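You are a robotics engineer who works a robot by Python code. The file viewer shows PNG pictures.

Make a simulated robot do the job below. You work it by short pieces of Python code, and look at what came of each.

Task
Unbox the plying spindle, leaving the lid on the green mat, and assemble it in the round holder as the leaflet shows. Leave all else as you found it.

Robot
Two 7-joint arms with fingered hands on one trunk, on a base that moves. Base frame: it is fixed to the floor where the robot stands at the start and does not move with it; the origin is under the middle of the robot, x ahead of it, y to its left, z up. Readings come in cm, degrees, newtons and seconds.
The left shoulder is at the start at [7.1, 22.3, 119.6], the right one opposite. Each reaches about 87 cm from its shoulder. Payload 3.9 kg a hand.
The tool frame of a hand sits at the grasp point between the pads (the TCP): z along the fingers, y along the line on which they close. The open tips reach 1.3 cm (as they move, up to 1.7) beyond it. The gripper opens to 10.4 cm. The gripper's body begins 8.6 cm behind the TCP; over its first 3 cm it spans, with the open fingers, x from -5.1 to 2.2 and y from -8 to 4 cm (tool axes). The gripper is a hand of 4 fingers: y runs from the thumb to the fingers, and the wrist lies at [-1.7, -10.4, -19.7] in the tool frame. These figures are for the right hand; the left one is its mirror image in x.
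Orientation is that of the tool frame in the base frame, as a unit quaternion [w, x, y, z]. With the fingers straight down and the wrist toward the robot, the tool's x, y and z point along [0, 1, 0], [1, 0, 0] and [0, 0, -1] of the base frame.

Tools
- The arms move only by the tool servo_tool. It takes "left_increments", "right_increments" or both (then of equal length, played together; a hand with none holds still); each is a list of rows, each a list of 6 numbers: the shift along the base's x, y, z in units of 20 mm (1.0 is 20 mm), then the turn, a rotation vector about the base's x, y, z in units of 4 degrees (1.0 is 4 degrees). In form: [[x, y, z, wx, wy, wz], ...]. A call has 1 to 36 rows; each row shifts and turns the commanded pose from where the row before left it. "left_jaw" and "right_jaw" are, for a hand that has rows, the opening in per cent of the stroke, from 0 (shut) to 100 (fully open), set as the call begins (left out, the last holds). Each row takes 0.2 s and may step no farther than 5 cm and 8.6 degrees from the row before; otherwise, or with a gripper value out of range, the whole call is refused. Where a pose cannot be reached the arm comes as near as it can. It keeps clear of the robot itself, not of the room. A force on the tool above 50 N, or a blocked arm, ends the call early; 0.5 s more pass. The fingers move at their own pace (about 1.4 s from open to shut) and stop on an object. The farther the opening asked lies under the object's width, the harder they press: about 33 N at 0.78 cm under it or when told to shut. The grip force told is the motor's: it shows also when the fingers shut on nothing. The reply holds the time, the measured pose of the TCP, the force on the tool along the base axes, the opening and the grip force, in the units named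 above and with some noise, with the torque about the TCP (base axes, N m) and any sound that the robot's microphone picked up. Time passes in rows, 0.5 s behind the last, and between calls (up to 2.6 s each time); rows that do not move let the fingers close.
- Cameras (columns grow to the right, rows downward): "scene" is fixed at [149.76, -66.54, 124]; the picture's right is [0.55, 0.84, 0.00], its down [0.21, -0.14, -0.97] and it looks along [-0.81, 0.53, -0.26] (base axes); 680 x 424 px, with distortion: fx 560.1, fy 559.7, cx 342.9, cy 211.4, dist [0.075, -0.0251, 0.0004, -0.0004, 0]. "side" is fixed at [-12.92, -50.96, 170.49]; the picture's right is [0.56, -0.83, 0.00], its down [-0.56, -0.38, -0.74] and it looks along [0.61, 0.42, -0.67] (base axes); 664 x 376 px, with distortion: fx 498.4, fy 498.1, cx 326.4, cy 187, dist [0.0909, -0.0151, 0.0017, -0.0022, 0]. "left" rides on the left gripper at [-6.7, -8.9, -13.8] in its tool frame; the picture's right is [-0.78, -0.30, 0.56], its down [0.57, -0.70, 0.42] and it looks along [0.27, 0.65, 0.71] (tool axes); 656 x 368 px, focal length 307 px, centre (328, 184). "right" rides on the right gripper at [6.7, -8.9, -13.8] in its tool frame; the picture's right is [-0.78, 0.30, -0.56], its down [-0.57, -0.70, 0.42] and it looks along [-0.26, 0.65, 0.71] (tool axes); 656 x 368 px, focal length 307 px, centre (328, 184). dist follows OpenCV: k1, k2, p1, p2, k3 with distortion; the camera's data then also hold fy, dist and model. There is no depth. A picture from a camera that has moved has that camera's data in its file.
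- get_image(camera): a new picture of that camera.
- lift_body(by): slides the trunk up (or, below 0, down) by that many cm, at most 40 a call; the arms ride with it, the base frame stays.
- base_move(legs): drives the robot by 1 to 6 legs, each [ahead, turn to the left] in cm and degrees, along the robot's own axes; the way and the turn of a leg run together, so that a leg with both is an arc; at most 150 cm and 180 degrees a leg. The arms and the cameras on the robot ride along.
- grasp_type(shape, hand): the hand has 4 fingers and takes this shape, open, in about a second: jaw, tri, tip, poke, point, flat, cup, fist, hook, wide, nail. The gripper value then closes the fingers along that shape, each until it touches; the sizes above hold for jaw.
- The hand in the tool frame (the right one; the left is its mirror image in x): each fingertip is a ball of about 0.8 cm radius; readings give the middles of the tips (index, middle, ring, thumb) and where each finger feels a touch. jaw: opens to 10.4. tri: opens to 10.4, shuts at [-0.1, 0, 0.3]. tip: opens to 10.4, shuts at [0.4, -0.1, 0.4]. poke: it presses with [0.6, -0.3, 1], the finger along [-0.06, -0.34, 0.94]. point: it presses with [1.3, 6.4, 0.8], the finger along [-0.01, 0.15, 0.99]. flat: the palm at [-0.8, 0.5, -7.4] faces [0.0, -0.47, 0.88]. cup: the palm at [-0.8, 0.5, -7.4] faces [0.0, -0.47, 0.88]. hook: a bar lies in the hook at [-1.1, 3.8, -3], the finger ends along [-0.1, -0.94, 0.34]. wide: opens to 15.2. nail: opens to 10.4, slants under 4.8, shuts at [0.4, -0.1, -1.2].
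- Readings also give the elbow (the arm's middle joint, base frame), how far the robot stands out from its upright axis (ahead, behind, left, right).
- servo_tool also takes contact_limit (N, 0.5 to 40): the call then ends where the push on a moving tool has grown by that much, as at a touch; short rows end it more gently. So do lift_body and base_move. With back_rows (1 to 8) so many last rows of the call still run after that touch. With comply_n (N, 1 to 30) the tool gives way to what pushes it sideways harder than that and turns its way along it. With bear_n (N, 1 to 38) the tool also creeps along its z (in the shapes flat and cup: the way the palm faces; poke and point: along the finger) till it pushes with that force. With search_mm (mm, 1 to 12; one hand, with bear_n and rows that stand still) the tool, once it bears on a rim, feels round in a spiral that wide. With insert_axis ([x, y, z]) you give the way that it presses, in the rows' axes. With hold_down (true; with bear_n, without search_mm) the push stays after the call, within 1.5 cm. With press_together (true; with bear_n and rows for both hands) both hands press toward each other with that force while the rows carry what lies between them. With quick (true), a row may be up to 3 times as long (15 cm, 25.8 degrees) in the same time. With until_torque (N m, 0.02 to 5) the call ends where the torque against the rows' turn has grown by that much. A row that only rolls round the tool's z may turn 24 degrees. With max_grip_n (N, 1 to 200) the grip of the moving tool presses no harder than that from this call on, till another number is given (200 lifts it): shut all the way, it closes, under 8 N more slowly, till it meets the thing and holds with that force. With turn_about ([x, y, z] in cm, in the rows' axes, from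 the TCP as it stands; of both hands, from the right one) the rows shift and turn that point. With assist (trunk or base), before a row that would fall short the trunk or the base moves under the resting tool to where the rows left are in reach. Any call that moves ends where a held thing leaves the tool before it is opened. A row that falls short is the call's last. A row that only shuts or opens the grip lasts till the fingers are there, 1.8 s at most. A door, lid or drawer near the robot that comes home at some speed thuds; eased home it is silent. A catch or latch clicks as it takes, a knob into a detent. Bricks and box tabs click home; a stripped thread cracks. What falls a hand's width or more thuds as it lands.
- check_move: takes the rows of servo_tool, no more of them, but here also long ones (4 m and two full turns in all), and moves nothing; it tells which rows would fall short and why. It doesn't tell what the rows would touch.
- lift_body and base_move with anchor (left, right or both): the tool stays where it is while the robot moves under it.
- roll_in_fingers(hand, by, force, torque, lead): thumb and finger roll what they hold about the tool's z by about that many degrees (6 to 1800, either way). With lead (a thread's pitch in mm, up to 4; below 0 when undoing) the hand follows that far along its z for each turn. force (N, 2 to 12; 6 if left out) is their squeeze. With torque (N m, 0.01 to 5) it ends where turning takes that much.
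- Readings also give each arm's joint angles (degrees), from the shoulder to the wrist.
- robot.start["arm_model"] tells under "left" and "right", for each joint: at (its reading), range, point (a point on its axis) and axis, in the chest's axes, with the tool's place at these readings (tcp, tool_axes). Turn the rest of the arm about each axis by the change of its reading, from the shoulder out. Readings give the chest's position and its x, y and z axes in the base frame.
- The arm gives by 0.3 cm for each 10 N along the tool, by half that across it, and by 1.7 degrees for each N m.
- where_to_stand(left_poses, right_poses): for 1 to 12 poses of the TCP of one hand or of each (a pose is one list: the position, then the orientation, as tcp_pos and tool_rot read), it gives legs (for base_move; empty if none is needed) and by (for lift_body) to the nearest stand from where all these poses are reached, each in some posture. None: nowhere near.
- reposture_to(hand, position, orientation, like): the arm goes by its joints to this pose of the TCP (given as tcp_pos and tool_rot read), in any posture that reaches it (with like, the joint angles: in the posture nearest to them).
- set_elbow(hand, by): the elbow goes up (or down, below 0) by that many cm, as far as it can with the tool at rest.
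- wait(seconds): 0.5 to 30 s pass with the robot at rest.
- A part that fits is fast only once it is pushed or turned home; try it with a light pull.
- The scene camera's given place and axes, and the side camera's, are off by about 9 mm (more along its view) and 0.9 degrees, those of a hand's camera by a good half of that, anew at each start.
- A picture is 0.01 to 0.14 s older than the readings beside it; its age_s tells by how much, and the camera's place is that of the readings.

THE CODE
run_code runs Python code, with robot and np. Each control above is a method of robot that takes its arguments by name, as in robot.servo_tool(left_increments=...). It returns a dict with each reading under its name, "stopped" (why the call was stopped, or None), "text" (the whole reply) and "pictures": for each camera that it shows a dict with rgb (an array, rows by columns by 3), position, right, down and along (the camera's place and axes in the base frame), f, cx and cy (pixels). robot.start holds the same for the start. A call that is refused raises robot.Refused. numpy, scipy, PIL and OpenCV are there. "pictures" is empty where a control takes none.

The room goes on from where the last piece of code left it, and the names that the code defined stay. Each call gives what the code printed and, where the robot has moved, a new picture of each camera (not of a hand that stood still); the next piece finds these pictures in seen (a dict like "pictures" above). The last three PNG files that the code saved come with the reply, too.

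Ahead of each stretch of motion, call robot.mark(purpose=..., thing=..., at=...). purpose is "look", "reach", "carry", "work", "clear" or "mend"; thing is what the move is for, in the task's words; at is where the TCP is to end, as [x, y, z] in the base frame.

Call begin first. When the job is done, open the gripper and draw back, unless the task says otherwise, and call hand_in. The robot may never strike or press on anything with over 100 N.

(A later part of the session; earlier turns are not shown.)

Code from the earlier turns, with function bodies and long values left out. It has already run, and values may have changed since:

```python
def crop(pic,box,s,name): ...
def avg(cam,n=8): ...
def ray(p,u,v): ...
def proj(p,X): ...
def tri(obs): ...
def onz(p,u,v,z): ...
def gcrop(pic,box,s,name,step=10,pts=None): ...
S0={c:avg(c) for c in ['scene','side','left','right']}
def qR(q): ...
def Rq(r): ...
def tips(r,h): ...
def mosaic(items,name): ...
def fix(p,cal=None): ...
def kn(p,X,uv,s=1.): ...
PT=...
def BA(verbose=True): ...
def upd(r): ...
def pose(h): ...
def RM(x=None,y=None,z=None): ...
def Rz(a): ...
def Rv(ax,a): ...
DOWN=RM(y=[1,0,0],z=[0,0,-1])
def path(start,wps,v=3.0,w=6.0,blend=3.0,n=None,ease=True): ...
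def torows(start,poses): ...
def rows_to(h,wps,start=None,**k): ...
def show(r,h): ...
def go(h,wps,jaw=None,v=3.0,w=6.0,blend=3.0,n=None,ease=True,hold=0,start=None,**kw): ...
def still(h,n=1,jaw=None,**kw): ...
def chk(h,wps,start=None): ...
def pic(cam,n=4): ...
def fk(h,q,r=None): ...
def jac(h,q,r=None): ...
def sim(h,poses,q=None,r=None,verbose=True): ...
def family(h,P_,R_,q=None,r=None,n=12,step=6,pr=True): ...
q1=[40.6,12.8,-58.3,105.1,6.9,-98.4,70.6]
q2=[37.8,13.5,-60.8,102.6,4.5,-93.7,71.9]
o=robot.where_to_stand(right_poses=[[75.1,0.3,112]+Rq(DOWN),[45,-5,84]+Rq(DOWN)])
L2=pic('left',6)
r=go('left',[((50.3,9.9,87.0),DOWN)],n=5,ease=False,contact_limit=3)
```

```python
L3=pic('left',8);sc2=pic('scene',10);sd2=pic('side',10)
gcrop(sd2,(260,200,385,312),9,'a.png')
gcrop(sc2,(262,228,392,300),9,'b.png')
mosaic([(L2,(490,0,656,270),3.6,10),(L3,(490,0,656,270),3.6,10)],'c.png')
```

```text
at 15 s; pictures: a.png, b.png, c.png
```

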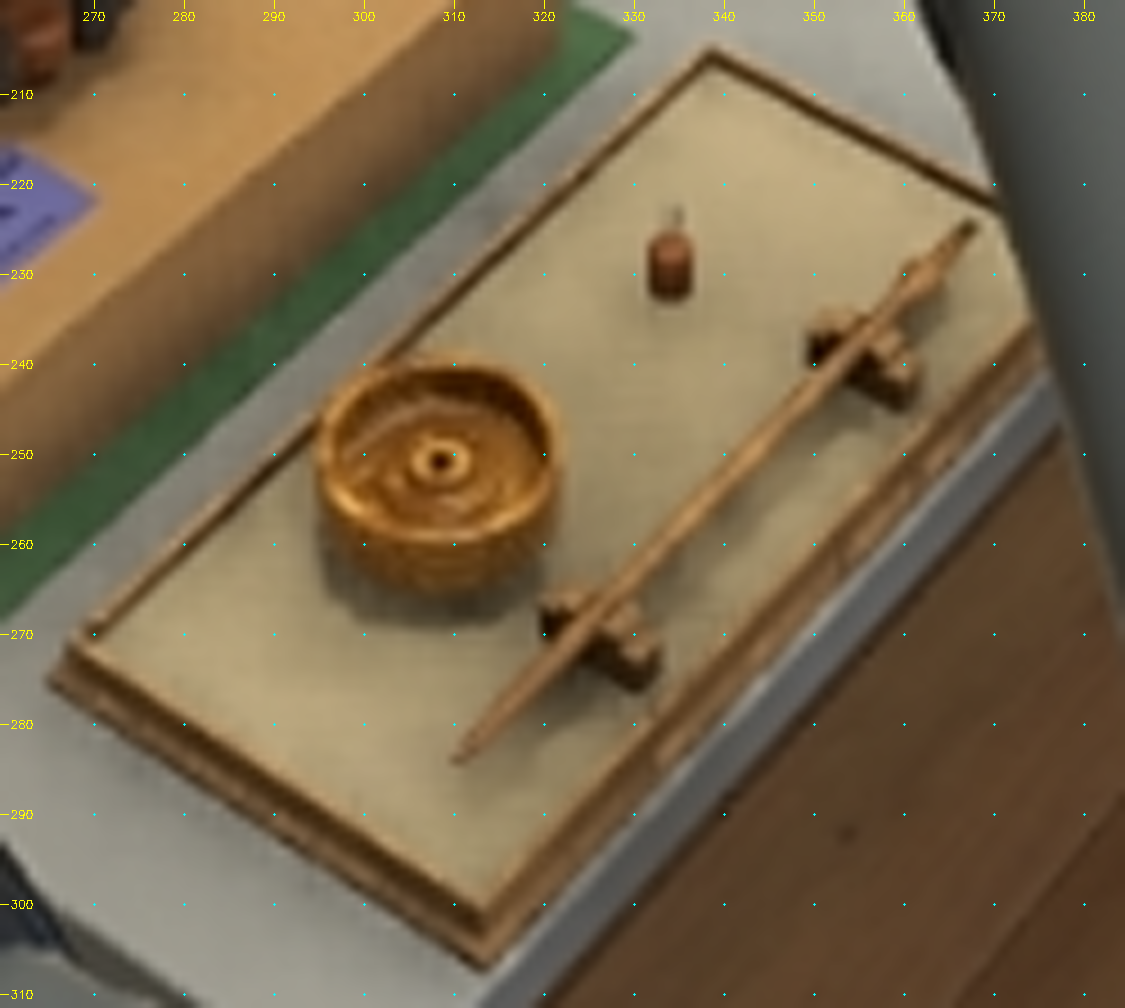

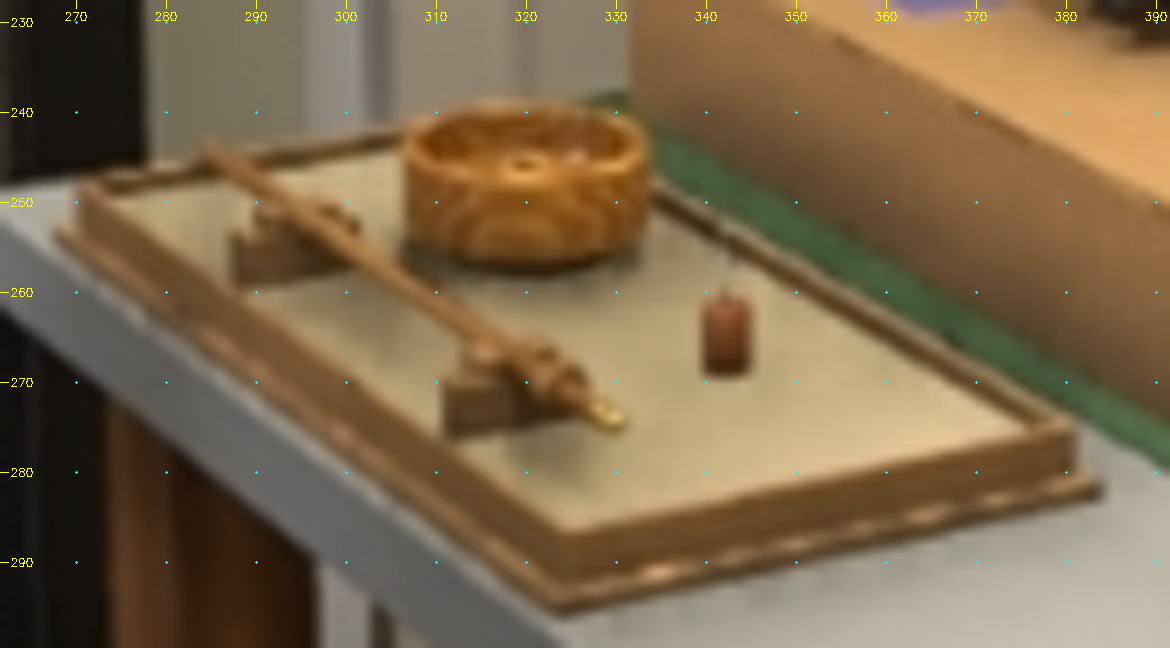

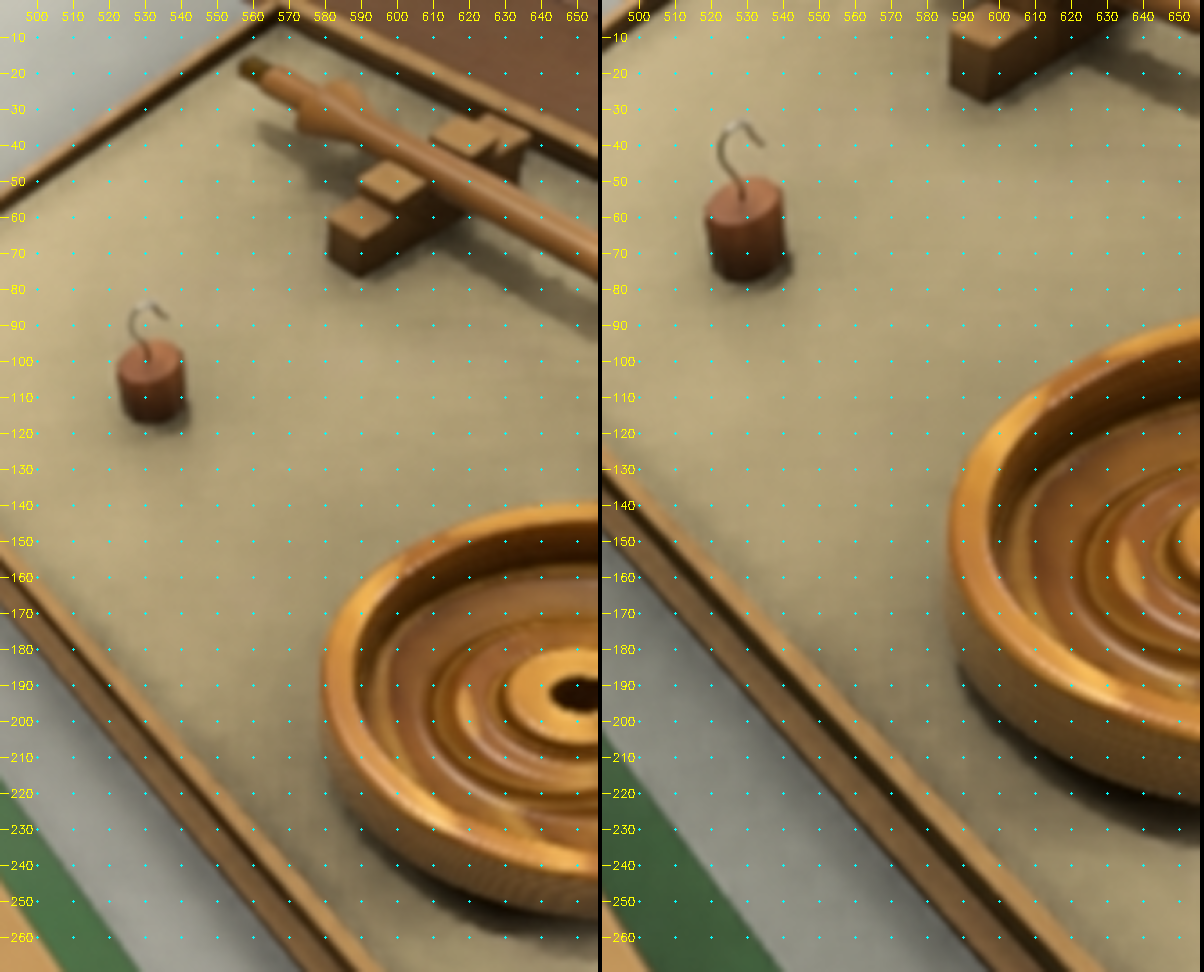

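```python
PT['hookbase']=[(L2,531.3,100),(L3,528.7,55.3),(sd2,334.1,227.0),(sc2,342.2,261)]
PT['whorlhub']=[(L2,650.5,192.3),(sd2,308.4,250.7),(sc2,319.8,246)]
PT['shafttop']=[(L2,557.5,17.7),(sd2,367.6,224.4),(sc2,330,274.5)]
PT['shaftbot']=[(sd2,310,284.4),(sc2,284,244.3)]
PT['collar']=[(L2,581,29.5),(sd2,362,230.5),(sc2,324.3,270.3)]
X=BA()
mosaic([(L3,(0,80,170,160),6,10)],'a.png')
mosaic([(S0['scene'],(390,170,480,260),9,10)],'b.png')
mosaic([(L2,(330,0,430,110),5,10),(L3,(310,0,420,90),5,10)],'c.png')
```

```text
scene [-0.44  0.64 -0.62 -0.03 -0.03 -0.48]
side [-0.3   0.06 -0.05  0.34  0.32  0.  ]
left [-0.42  0.09 -0.07 -0.09 -0.16 -0.02]
right [ 0.02  0.33 -0.09  0.43  0.01  0.01]
lidFL [65.56 -1.65 86.03] [('scene', [-0.1, 0.2]), ('side', [-0.4, 0.1]), ('left', [-0.4, -0.4]), ('right', [-0.1, 0.4])]
lidNL [37.78 -0.06 86.02] [('scene', [-0.8, -0.3]), ('side', [-0.5, 0.1]), ('left', [-0.1, -0.2])]
lidNR [ 37.15 -14.    86.04] [('scene', [0.3, 0.0]), ('side', [0.1, 0.3])]
lidFR [ 64.78 -15.58  86.01] [('scene', [-0.4, -0.3]), ('right', [0.0, -0.3])]
boxNR [ 37.3  -14.    80.08] [('scene', [0.2, -0.1]), ('side', [0.1, 0.2])]
hold [75.22  0.31 87.63] [('scene', [0.2, -0.1]), ('side', [0.0, 0.1]), ('left', [0.1, -0.0])]
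matFL [66.62 17.93 80.19] [('scene', [0.1, 0.1]), ('side', [0.2, 0.1]), ('left', [0.0, 0.2])]
matFR [65.63  0.57 80.18] [('scene', [-0.0, -0.0]), ('left', [-0.0, -0.0])]
matNL [35.08 19.71 80.18] [('scene', [-0.2, -0.1]), ('side', [-0.0, -0.3])]
matNR [34.02  2.38 80.19] [('side', [-0.1, 0.1]), ('left', [-0.0, -0.0])]
tabN [70.32  0.6  80.47] [('left', [0.7, 0.5]), ('right', [0.3, -0.8])]
tabF [80.32 -0.04 80.38] [('scene', [-0.2, 0.2]), ('right', [-0.0, -0.2])]
labFL [49.   -9.02 86.05] [('side', [0.1, 0.3]), ('left', [-0.3, -0.0]), ('scene', [0.4, 0.0]), ('left', [0.3, 0.1])]
labFR [ 48.81 -12.39  86.03] [('side', [-0.1, 0.1]), ('right', [0.0, 0.6]), ('scene', [-0.1, -0.1]), ('left', [-0.4, -0.1])]
whorlhole [80.07  9.77 81.87] [('scene', [-0.5, 0.3]), ('side', [0.4, 0.3]), ('left', [-1.0, 0.0])]
hookbase [56.99 -6.19 83.01] [('left', [1.3, -0.5]), ('left', [-0.6, 0.5]), ('side', [0.0, -0.5]), ('scene', [0.4, -0.0])]
whorlhub [47.1  -5.68 83.4 ] [('left', [0.1, 0.0]), ('side', [0.1, -0.1]), ('scene', [0.8, 0.2])]
shafttop [ 62.32 -12.47  83.03] [('left', [0.3, 0.1]), ('side', [0.2, -0.6]), ('scene', [0.7, 0.1])]
shaftbot [ 39.94 -11.18  82.81] [('side', [0.0, 0.1]), ('scene', [0.1, -0.0])]
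collar [ 59.83 -12.35  83.06] [('left', [0.2, 0.1]), ('side', [0.1, -0.7]), ('scene', [0.3, 0.1])]
[('left', [-0.2, -0.7]), ('left', [0.3, -0.5]), ('left', [-1.1, -2.1]), ('right', [0.6, 0.4]), ('right', [-1.7, 0.4]), ('right', [-0.0, -2.1]), ('scene', [-1.0, 0.2]), ('scene', [-0.9, 1.0]), ('scene', [-0.8, -0.8]), ('scene', [0.4, 0.3]), ('scene', [-0.2, -0.3]), ('scene', [-0.5, -0.1]), ('scene', [0.3, -0.2]), ('side', [0.0, 0.3]), ('side', [0.1, 0.6]), ('side', [0.3, -0.2]), ('side', [-0.5, -0.3]), ('side', [-0.6, 0.1]), ('side', [-0.3, 0.4]), ('left', [-1.3, 0.5]), ('left', [-0.3, 0.1])]
at 15 s; pictures: a.png, b.png, c.png
```

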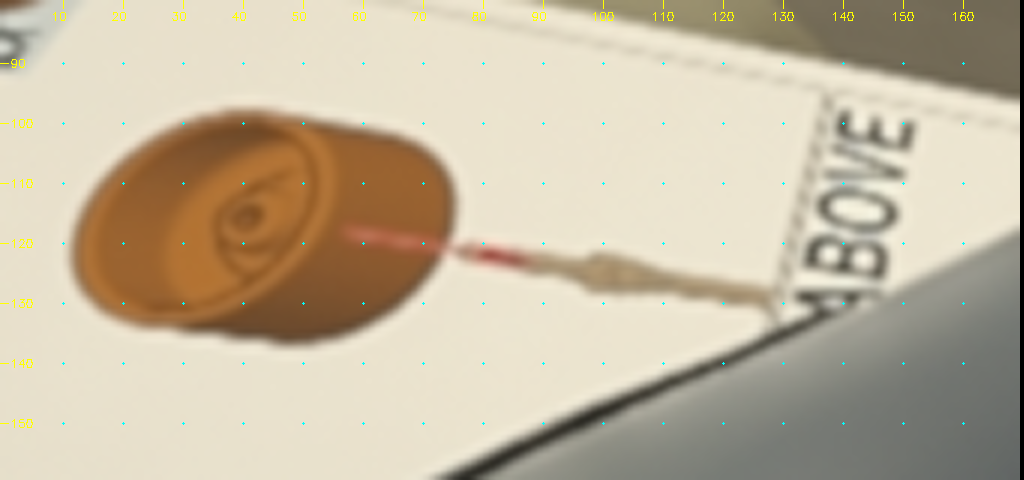

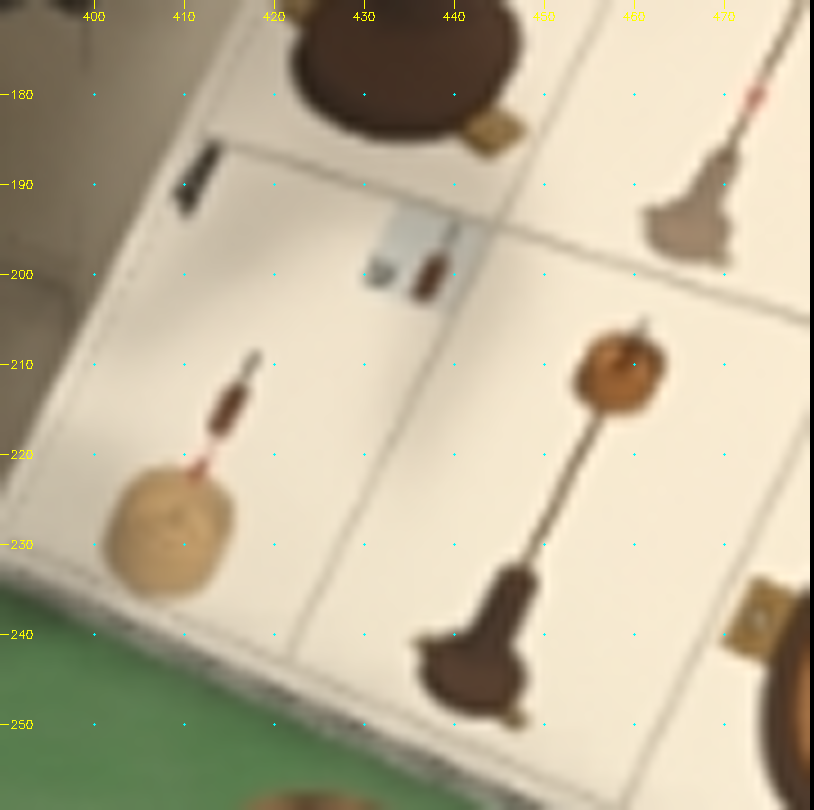

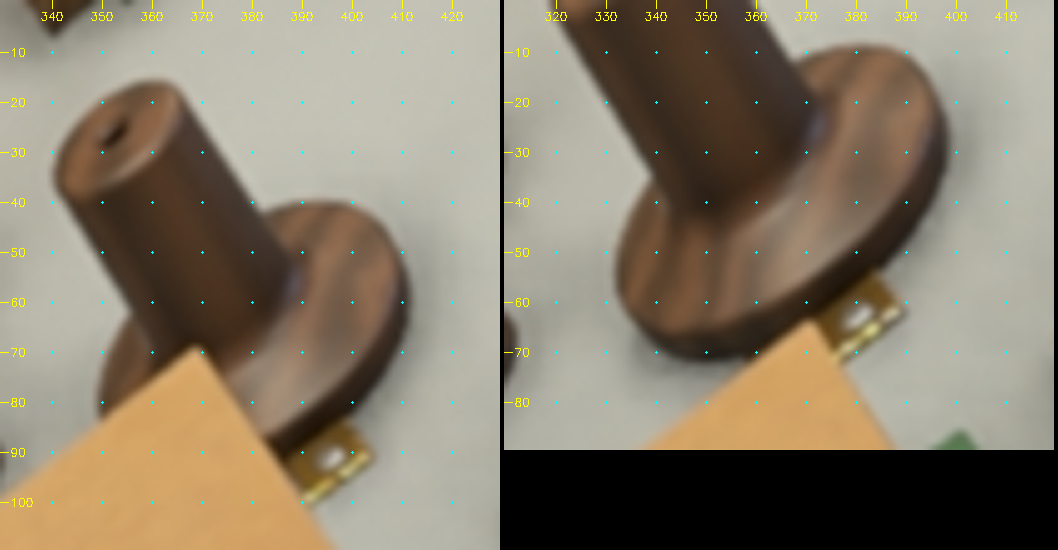

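```python
ax=X['shafttop']-X['shaftbot'];ax[2]=0;ax/=np.linalg.norm(ax);print(ax,np.degrees(np.arctan2(ax[1],ax[0])))
print('rests',onz(fix(sd2),327,269,82.9),onz(fix(sd2),355.3,237.5,82.9),onz(fix(L2),599,50.5,83.1),onz(fix(L2),618,37,83.1))
print('base front, legs',onz(fix(sc2),341,395,22),tri([(fix(sc2),285,290),(fix(sd2),305,345)]))
Rc=RM(x=-ax,z=[0,0,-1])
def Rup(a): return RM(x=[0,0,-1],z=[np.cos(np.radians(a)),np.sin(np.radians(a)),0])
G=np.array([53.3,-11.95,83.3]);H=X['hold']
st_=pose('right')
ps=path(st_,[(G+[0,0,8],Rc),(G,Rc)],blend=0)
o1=sim('right',ps[::3]+ps[-1:])
ps=path((G,Rc),[(G+[0,0,8],Rc),(H+[0,0,17],Rup(15)),(H+[0,0,8.5],Rup(15))],blend=0)
print();o2=sim('right',ps[::2]+ps[-1:],q=o1[-1][0])
chk('right',[(G+[0,0,8],Rc),(G,Rc),(G+[0,0,8],Rc),(H+[0,0,17],Rup(15)),(H+[0,0,8.5],Rup(15))])
for yaw in(0,15,30):
    Rw=Rz(yaw)*DOWN
    chk('right',[((47,-5.7,90),Rw),((47,-5.7,83),Rw),((50,-5.7,100),Rw),((75.2,.3,110),Rw),((75.2,.3,103),Rw)])
```

```text
[ 0.998 -0.057  0.   ] -3.2787463717148624
rests [ 45.39 -11.92  82.9 ] [ 56.91 -12.23  82.9 ] [ 57.23 -11.5   83.1 ] [ 57.28 -12.9   83.1 ]
base front, legs [19.12 18.48 22.  ] (array([ 35.42, -11.11,  68.62]), [2.26, 2.26])
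[ 48.4 -31.4 106.3] q [  1.  74.  10. 138.  62. -82.  42.] elbow [ 10.3 -50.3 112.3] wrist [ 38.  -33.4 126. ] err 0.01
[ 49.3 -27.9 103.6] q [  5.  73.   3. 136.  66. -75.  30.] elbow [ 11.4 -50.  111.8] wrist [ 39.8 -32.6 123.3] err 0.01
[ 50.3 -24.  100.6] q [ 12.  72.  -8. 132.  71. -69.  14.] elbow [ 13.8 -49.4 111.2] wrist [ 42.6 -31.2 120.3] err 0.01
[ 51.3 -20.   97.6] q [ 21.  67. -18. 127.  77. -67.  -3.] elbow [ 17.1 -48.  109.9] wrist [ 46.  -29.3 117.2] err 0.01
[ 52.2 -16.1  94.5] q [ 29.  61. -27. 118.  83. -69. -21.] elbow [ 20.9 -45.6 108.4] wrist [ 50.  -26.5 114.2] err 0.01
[ 53.2 -12.2  91.5] q [ 37.  52. -35. 108.  88. -73. -39.] elbow [ 24.9 -42.2 107.1] wrist [ 54.1 -22.8 111.2] err 0.01
[ 53.3 -12.   84.3] q [ 34.  48. -39. 102.  84. -69. -46.] elbow [ 24.3 -40.9 104.7] wrist [ 54.4 -22.5 103.9] err 0.01
[ 53.3 -12.   83.3] q [ 33.  48. -40. 101.  84. -68. -46.] elbow [ 24.2 -40.7 104.4] wrist [ 54.4 -22.5 103. ] err 0.01

[ 53.3 -12.   84.3] q [ 34.  48. -39. 102.  84. -69. -46.] elbow [ 24.3 -40.9 104.7] wrist [ 54.4 -22.5 103.9] err 0.01
[ 53.3 -12.   89.2] q [ 36.  51. -36. 106.  87. -72. -42.] elbow [ 24.9 -41.7 106.3] wrist [ 54.4 -22.5 108.9] err 0.0
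[ 55.1 -10.9  92.4] q [ 37.  51. -35. 109.  84. -70. -42.] elbow [ 25.3 -41.8 106.9] wrist [ 53.9 -21.7 111.9] err 0.0
[58.  -9.3 94.2] q [ 37.  50. -35. 111.  77. -63. -46.] elbow [ 25.4 -41.4 106.6] wrist [ 53.2 -20.6 112.8] err 0.0
[60.8 -7.7 95.9] q [ 37.  49. -36. 112.  71. -56. -51.] elbow [ 25.5 -40.9 106. ] wrist [ 52.7 -19.6 113. ] err 0.0
[63.7 -6.1 97.6] q [ 37.  47. -37. 111.  64. -48. -56.] elbow [ 25.7 -40.1 105.2] wrist [ 52.7 -18.7 112.5] err 0.0
[66.5 -4.6 99.3] q [ 37.  44. -38. 108.  58. -40. -63.] elbow [ 26.1 -39.  104.3] wrist [ 53.2 -17.8 111.5] err 0.0
[ 69.4  -3.  101.1] q [ 38.  41. -39. 104.  55. -30. -71.] elbow [ 26.7 -37.6 103.7] wrist [ 54.4 -16.8 110. ] err 0.01
[ 72.2  -1.4 102.8] q [ 41.  39. -42.  98.  58. -19. -82.] elbow [ 27.9 -36.4 104. ] wrist [ 56.2 -15.9 108.3] err 0.0
[ 75.    0.2 104.5] q [ 51.  42. -54.  91.  71.  -1. -96.] elbow [ 30.7 -36.2 107.9] wrist [ 58.7 -14.9 106.4] err 0.0
[75.2  0.3 99.1] q [ 57.  43. -71.  85.  75.  13. -95.] elbow [ 32.1 -35.7 110. ] wrist [ 58.9 -14.9 100.8] err 0.0
[75.2  0.3 96.1] q [ 57.  41. -75.  81.  73.  18. -92.] elbow [ 32.3 -34.8 109.5] wrist [ 58.9 -14.9  97.8] err 0.0
[75.2  0.3 96.1] q [ 57.  41. -75.  81.  73.  18. -92.] elbow [ 32.3 -34.8 109.5] wrist [ 58.9 -14.9  97.8] err 0.0
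every row is in reach
right fingertips at the last pose, as now bent (base frame): [[74.0, 6.0, 94.9], [74.0, 6.1, 97.2], [73.7, 5.9, 99.6], [76.9, -5.6, 96.1]]
every row is in reach
right fingertips at the last pose, as now bent (base frame): [[81.1, 1.4, 102.7], [81.2, -0.9, 102.6], [81.1, -3.3, 103.0], [69.2, 0.2, 102.9]]
every row is in reach
right fingertips at the last pose, as now bent (base frame): [[80.6, 2.9, 102.7], [81.3, 0.7, 102.6], [81.8, -1.7, 103.0], [69.4, -1.4, 102.9]]
every row is in reach
right fingertips at the last pose, as now bent (base frame): [[79.7, 4.2, 102.7], [80.9, 2.2, 102.6], [82.0, 0.1, 103.0], [70.0, -2.8, 102.9]]
at 15 s; pictures: scene, side
```

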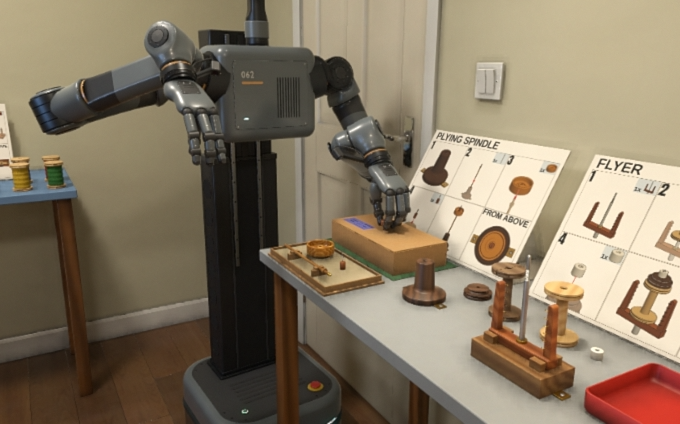

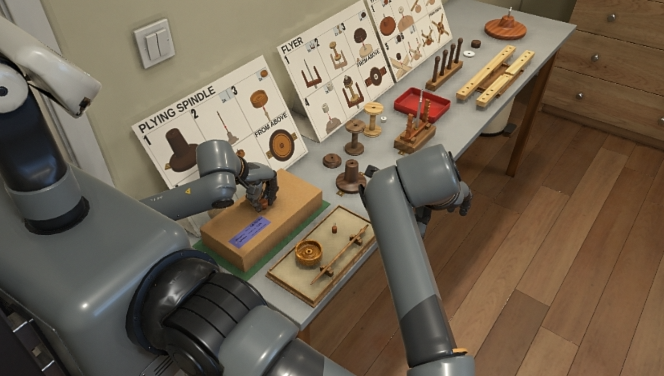

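```python
def handcam(h,P_,R_):
    p0=S0[h];r0=robot.start;R0=qR(r0[h+'_tool_rot']);p=dict(p0)
    D=R_*R0.inv()
    p['position']=np.array(P_)+D.apply(p0['position']-np.array(r0[h+'_tcp_pos']))
    for k in('right','down','along'):p[k]=D.apply(p0[k])
    return fix(p)
for P_,pit,yaw in[((54,15,102),20,0),((56,15,104),30,0),((56,16,104),35,-5)]:
    Rp=Rz(yaw)*Rv([0,1,0],-pit)*DOWN
    c=handcam('left',P_,Rp);print(P_,pit,c['position'],proj(c,[H,H+[0,0,17.5],H+[0,0,22],G]).round(0).tolist())
PL=np.array([56,15,104.]);RL=Rv([0,1,0],-30)*DOWN
qq=sim('left',path(pose('left'),[(PL,RL)]),verbose=False)[-1][0]
fam=family('left',PL,RL,q=qq,step=10,n=8)
for a in (0,-8,8):
    print(a);ps=path((G,Rc),[(G+[0,0,8],Rc),(H+[0,0,17],Rup(a)),(H+[0,0,7.5],Rup(a))],blend=0)
    o2=sim('right',ps,q=o1[-1][0],verbose=False);print(o2[-6][0].round(0),o2[-1][0].round(0))
```

```text
(54, 15, 102) 20 [ 40.75    8.633 112.077] [[480.0, 128.0], [409.0, -0.0], [384.0, -45.0], [889.0, 186.0]]
(56, 15, 104) 30 [ 41.201   8.633 111.623] [[520.0, 175.0], [442.0, 48.0], [418.0, 9.0], [1086.0, 268.0]]
(56, 16, 104) 35 [ 40.097  11.    110.304] [[522.0, 190.0], [441.0, 67.0], [417.0, 31.0], [1091.0, 245.0]]
[ 44.  76. -62. 138.   3. -70.  91.] [ 21.4  47.7 116.1] 0.0
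[ 39.  72. -56. 137.   2. -71.  87.] [ 21.   47.5 113.8] 0.0
[ 33.  68. -50. 137.   1. -72.  82.] [ 20.6  46.9 111.3] 0.0
[ 29.  64. -45. 136.   0. -73.  77.] [ 20.   46.1 108.6] 0.0
[ 25.  58. -41. 136.  -1. -74.  71.] [ 19.4  44.9 105.8] 0.0
[ 21.  52. -37. 135.  -3. -75.  65.] [ 18.8  43.3 103. ] 0.0
[ 18.  46. -34. 135.  -5. -75.  59.] [ 18.1  41.3 100.4] 0.0
[ 16.  40. -31. 134.  -7. -76.  53.] [17.3 38.9 98. ] 0.0
[ 14.  33. -29. 134.  -9. -76.  47.] [16.6 36.3 95.9] 0
[ 12.  26. -27. 133. -11. -76.  40.] [15.8 33.4 94.2] 0.0
[ 10.  19. -25. 132. -14. -76.  34.] [15.1 30.2 92.8] 0.0
[  9.  12. -23. 132. -16. -75.  28.] [14.3 26.9 91.8] 0.0
[  8.   5. -21. 131. -18. -74.  21.] [13.7 23.5 91.3] 0.0
[  7.  -2. -19. 131. -21. -73.  15.] [13.  20.1 91.2] 0.0
[  6.  -9. -18. 130. -23. -72.   9.] [12.5 16.6 91.6] 0.0
[  5. -16. -16. 130. -25. -70.   3.] [11.9 13.2 92.4] 0.0
0
[ 36.  25. -40.  90.   6. -18. -51.] [ 30.  13. -35.  74.  -3.  -0. -59.]
-8
[ 36.  21. -40.  88. -14. -23. -35.] [ 26.   0. -24.  68. -36.  -1. -42.]
8
[ 39.  31. -42.  93.  31. -13. -68.] [ 37.  25. -48.  77.  29.   4. -75.]
at 15 s; pictures: none, as the robot has not moved
```

```python
robot.mark(purpose='clear',thing='lid',at=PL.tolist())
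p,_=pose('left')
rows=[[0]*6]*2+rows_to('left',[(p+[0,0,4.2],DOWN)],v=1.8)
r=upd(robot.servo_tool(left_increments=rows,left_jaw=45));show(r,'left')
qa=np.array(r['left_joint angles']);qb=np.array([8,5,-21,131,-18,-74,21.])
for t in np.linspace(0,1,6):
    tt,Rt,pts=fk('left',qa+(qb-qa)*t);print(tt.round(1),pts[3].round(1))
r=upd(robot.reposture_to(hand='left',position=PL.tolist(),orientation=[float(a) for a in Rq(RL)],like=qb.tolist()));show(r,'left')
```

```text
t 18.4 stopped: None {'tcp_pos': [50.37, 10.11, 91.65], 'tool_rot': [-0.003, 0.707, 0.707, 0.0], 'wrist_force': [-0.9, -0.5, -0.5], 'ft_torque': [0.01, -0.06, 0.01], 'grip_width': 4.62, 'finger_force': 0.0, 'joint angles': [15.6, 24.3, -36.1, 125.7, 3.4, -95.5, 46.5], 'elbow': [17.57, 31.97, 94.45]}
  extra {"left joints allow a turn about the tool's z of": [250.0, -40.0]}
[50.4  9.9 91.6] [17.6 32.  94.2]
[51.9  9.6 94.2] [16.9 30.4 93.4]
[53.4  9.9 96.8] [16.2 28.7 92.7]
[54.6 10.9 99.4] [15.5 27.  92.1]
[ 55.6  12.6 101.9] [14.7 25.2 91.7]
[ 56.2  14.9 104. ] [13.9 23.5 91.4]
t 20.2 stopped: stopped (left hand): the arm was blocked (upper arm on something outside); the commanded pose is now the measured one {'tcp_pos': [51.28, 10.42, 92.6], 'tool_rot': [0.016, 0.701, 0.713, 0.023], 'wrist_force': [0.6, 0.2, -0.1], 'ft_torque': [-0.03, -0.01, 0.0], 'grip_width': 4.62, 'finger_force': 0.1, 'joint angles': [16.0, 25.6, -36.3, 126.1, 1.4, -93.9, 47.6], 'elbow': [17.56, 32.59, 94.3]}
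  extra {'the left upper arm leant on something, up to 23 N': '', 'stops so far': 1, 'stopped (left hand)': 'the arm was blocked (upper arm on something outside); the commanded pose is now the measured one'}
at 20 s; pictures: scene, left, side
```

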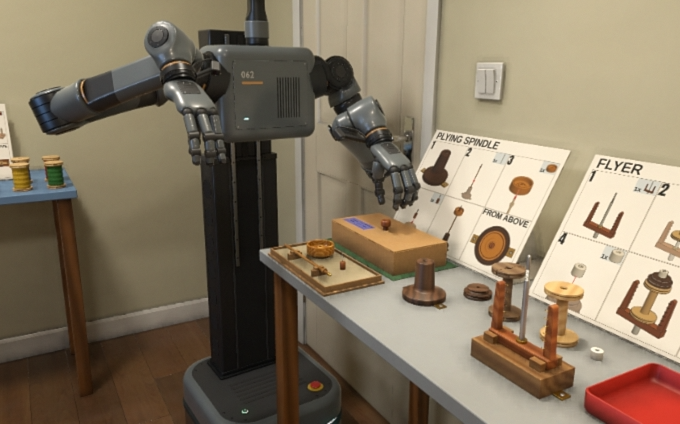

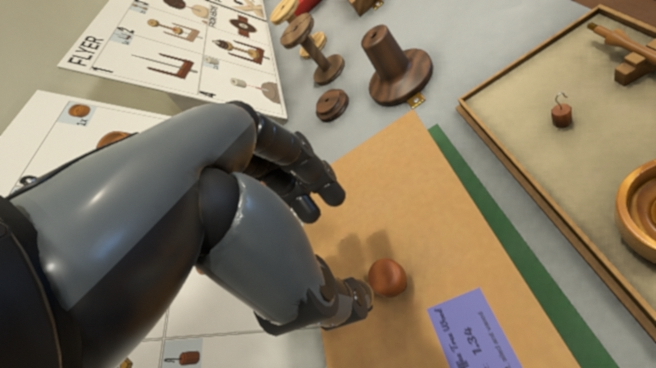

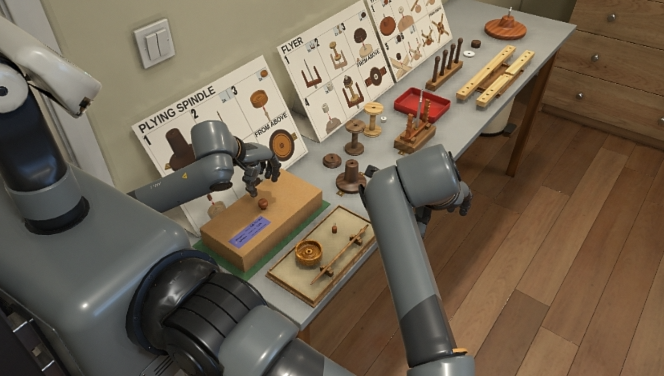

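```python
fam=family('left',*pose('left'),step=10,n=7)
robot.mark(purpose='mend',thing='lid',at=pose('left')[0].tolist())
r=upd(robot.set_elbow(hand='left',by=-3.3));show(r,'left')
```

```text
[ 44.  60. -64. 132.  24. -81.  83.] [ 25.4  43.6 110.5] 0.0
[ 39.  57. -59. 131.  22. -84.  79.] [ 24.5  43.  108. ] 0.0
[ 34.  52. -54. 131.  19. -86.  74.] [ 23.5  42.  105.4] 0.0
[ 29.  48. -50. 130.  16. -88.  69.] [ 22.5  40.8 102.9] 0.0
[ 25.  43. -46. 129.  13. -90.  64.] [ 21.4  39.2 100.4] 0.0
[ 22.  37. -42. 128.   9. -92.  59.] [20.2 37.2 98.2] 0.0
[ 19.  31. -39. 127.   5. -93.  53.] [19.  35.  96.2] 0.0
[ 16.  26. -36. 126.   1. -94.  48.] [17.8 32.6 94.5] 0
[ 14.  20. -34. 125.  -3. -94.  42.] [16.6 29.9 93.2] 0.0
[ 11.  13. -31. 124.  -7. -94.  36.] [15.5 27.1 92.2] 0.0
[  9.   7. -29. 123. -11. -94.  31.] [14.4 24.2 91.5] 0.0
[  7.   1. -27. 122. -16. -93.  25.] [13.4 21.1 91.2] 0.0
[  6.  -6. -25. 121. -20. -91.  20.] [12.5 18.1 91.3] 0.0
[  4. -12. -23. 120. -24. -90.  14.] [11.6 15.  91.8] 0.0
[  3. -19. -21. 120. -28. -88.   9.] [10.9 12.  92.7] 0.0
t 21.3 stopped: None {'tcp_pos': [51.26, 10.39, 92.61], 'tool_rot': [0.016, 0.701, 0.712, 0.023], 'wrist_force': [0.3, 0.1, -0.7], 'ft_torque': [0.0, 0.02, -0.03], 'grip_width': 4.62, 'finger_force': 0.1, 'joint angles': [9.3, 7.0, -29.0, 123.2, -11.4, -93.7, 30.5], 'elbow': [14.54, 24.34, 91.78]}
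  extra {'stops so far': 1}
at 21 s; pictures: scene, side
```

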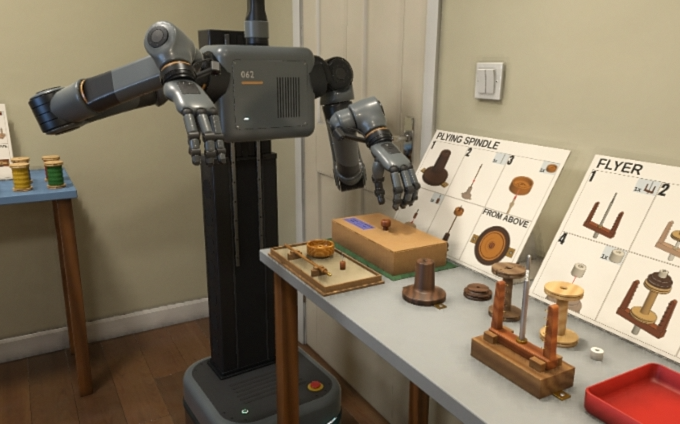

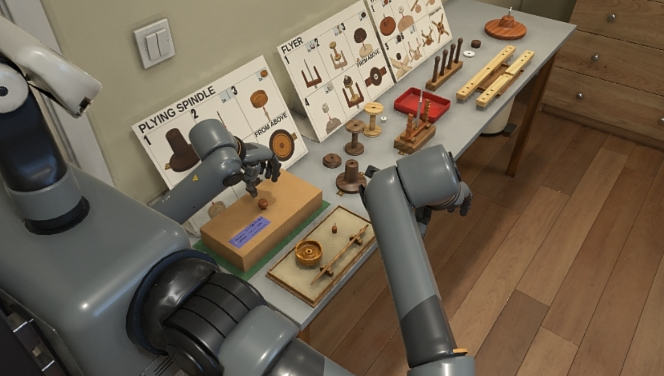

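```python
robot.mark(purpose='reach',thing='shaft',at=[53.0,-11.95,83.3])
r=upd(robot.grasp_type(shape='tri',hand='right'));print(r['right_fingertips'],r['right_grip_width'])
PL=np.array([58,13,103.]);RL=Rv([0,1,0],-30)*Rz(4)*DOWN
_=sim('left',path(pose('left'),[(PL,RL)]))
c=handcam('left',PL,RL);print(c['position'],proj(c,[H,H+[0,0,17.5],H+[0,0,22],G]).round(0).tolist())
```

```text
[[1.2, 5.95, 0.26], [-1.06, 6.02, 0.47], [-2.99, -0.74, -5.13], [-0.07, -5.95, 0.09]] 10.4
[51.7 10.6 93.3] q [  9.   7. -29. 124. -12. -93.  31.] elbow [14.5 24.4 91.6] wrist [ 39.6  11.9 112. ] err 0.01
[52.6 10.9 94.7] q [ 10.   8. -29. 124. -13. -90.  31.] elbow [14.7 24.7 91.7] wrist [ 39.3  12.2 112.6] err 0.0
[54.  11.4 96.8] q [ 10.   9. -28. 125. -15. -87.  32.] elbow [15.  25.1 91.8] wrist [ 39.1  12.7 113.3] err 0.0
[55.3 12.  98.8] q [ 11.  10. -28. 126. -17. -83.  33.] elbow [15.3 25.5 91.9] wrist [ 38.9  13.1 113.9] err 0.0
[ 56.7  12.5 100.9] q [ 11.  10. -27. 126. -19. -79.  34.] elbow [15.6 25.9 92. ] wrist [ 38.9  13.5 114.4] err 0.0
[ 57.6  12.8 102.3] q [ 12.  11. -26. 126. -20. -76.  35.] elbow [15.8 26.1 92.1] wrist [ 39.   13.8 114.6] err 0.0
[ 58.  13. 103.] q [ 12.  11. -26. 126. -21. -74.  35.] elbow [15.9 26.2 92.2] wrist [ 39.   13.9 114.8] err 0.01
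[ 43.605   6.02  110.856] [[519.0, 189.0], [440.0, 50.0], [415.0, 5.0], [1178.0, 367.0]]
at 22 s; pictures: scene, side
```

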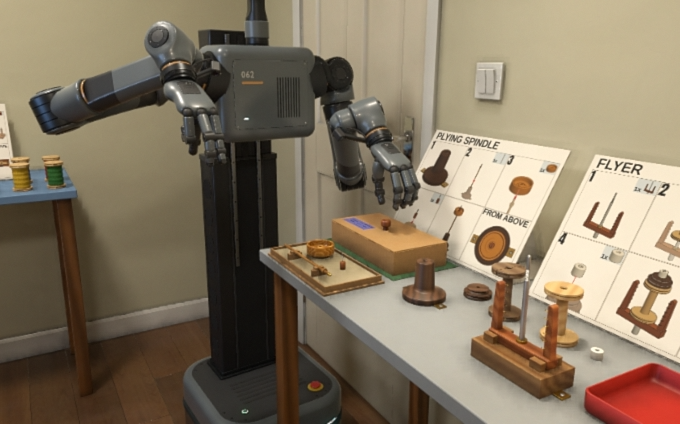

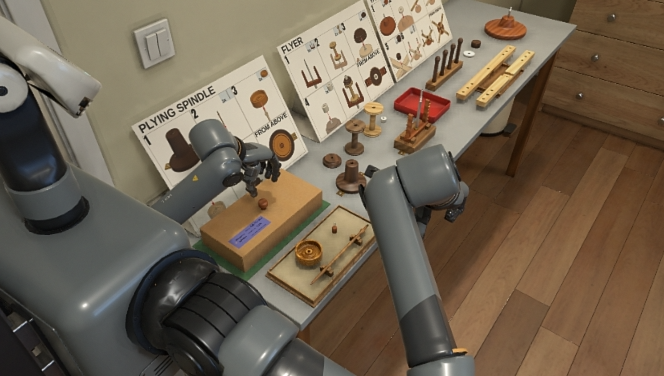

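```python
robot.mark(purpose='clear',thing='lid',at=PL.tolist())
r=go('left',[(PL,RL)],v=2.6,w=6.5)
robot.mark(purpose='reach',thing='shaft',at=[53.2,-11.95,83.3])
G=np.array([53.2,-11.95,83.3])
r=go('right',[(G+[0,-0.5,8],Rc),(G+[0,0,4.5],Rc)],jaw=28,w=7)
print(r['right_fingertips'])
R1=pic('right',6);L4=pic('left',6)
ln=np.array([X['shaftbot']+(X['shafttop']-X['shaftbot'])*t for t in np.linspace(0,1,12)])
gcrop(R1,(100,0,500,368),3,'a.png',20,proj(fix(R1),np.vstack([ln,tips(r,'right'),X['whorlhub'],X['hookbase']])))
```

```text
t 24.0 stopped: None {'tcp_pos': [58.05, 13.11, 102.9], 'tool_rot': [0.188, 0.659, 0.707, 0.175], 'wrist_force': [0.6, -0.3, 0.1], 'ft_torque': [-0.04, -0.01, 0.0], 'grip_width': 4.62, 'finger_force': 0.1, 'joint angles': [13.1, 15.5, -27.0, 126.1, -18.9, -75.2, 39.1], 'elbow': [16.54, 28.42, 92.63]}
  extra {"left joints allow a turn about the tool's z of": [270.0, -50.0], 'stops so far': 1}
t 27.6 stopped: None {'tcp_pos': [53.33, -11.77, 87.85], 'tool_rot': [-0.002, 0.028, 1.0, 0.0], 'wrist_force': [0.5, -0.4, 0.9], 'ft_torque': [0.01, -0.02, 0.02], 'grip_width': 2.85, 'finger_force': 0.1, 'joint angles': [33.9, 47.9, -34.8, 105.0, 84.3, -73.6, -42.7], 'elbow': [24.24, -40.64, 104.97]}
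  extra {"right joints allow a turn about the tool's z of": [150.0, -150.0], 'stops so far': 1}
[[0.92, 2.21, 0.39], [-1.01, 2.27, 0.45], [-3.01, -0.72, -5.38], [-0.06, -2.32, 0.35]]
at 28 s; pictures: scene, right, left, side, a.png
```

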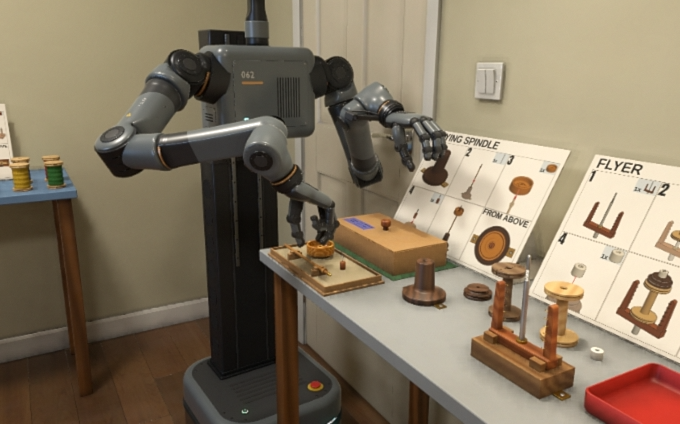

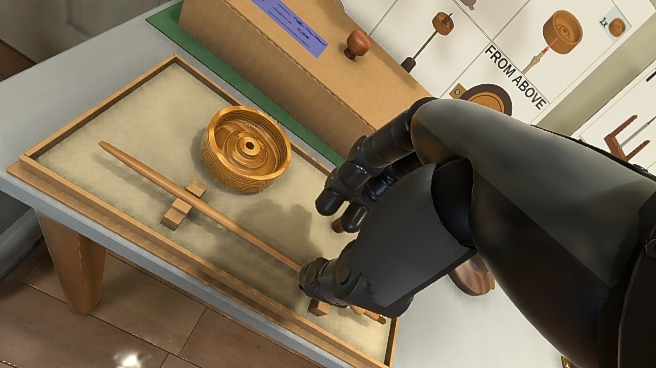

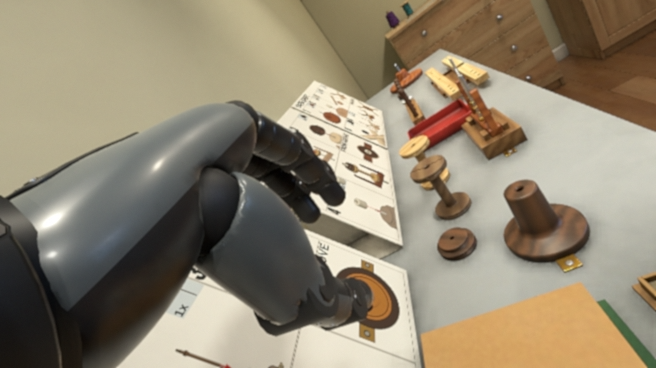

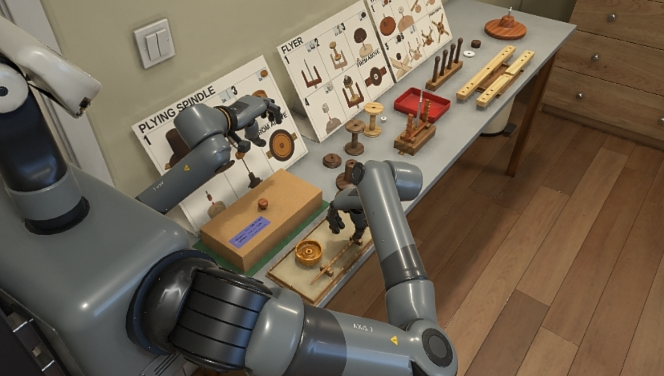

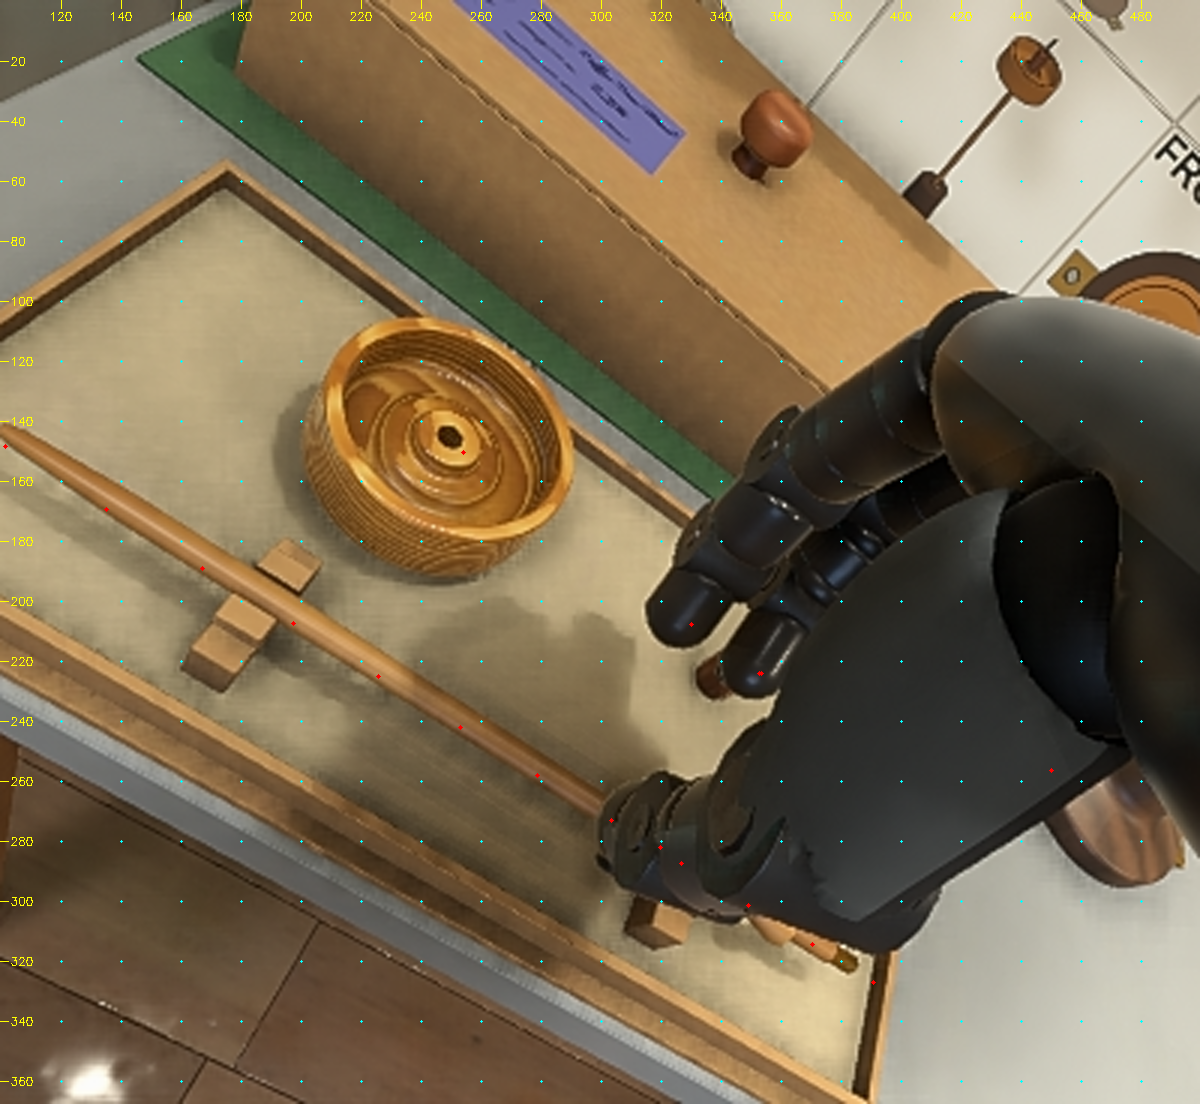

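```python
mosaic([(R1,(85,125,135,170),8,10),(R1,(305,180,375,240),7,10),(R1,(345,295,400,335),7,10)],'a.png')
mosaic([(R1,(195,95,300,200),6,10),(L4,(495,170,600,280),5.5,10)],'b.png')
```

```text
at 28 s; pictures: a.png, b.png
```

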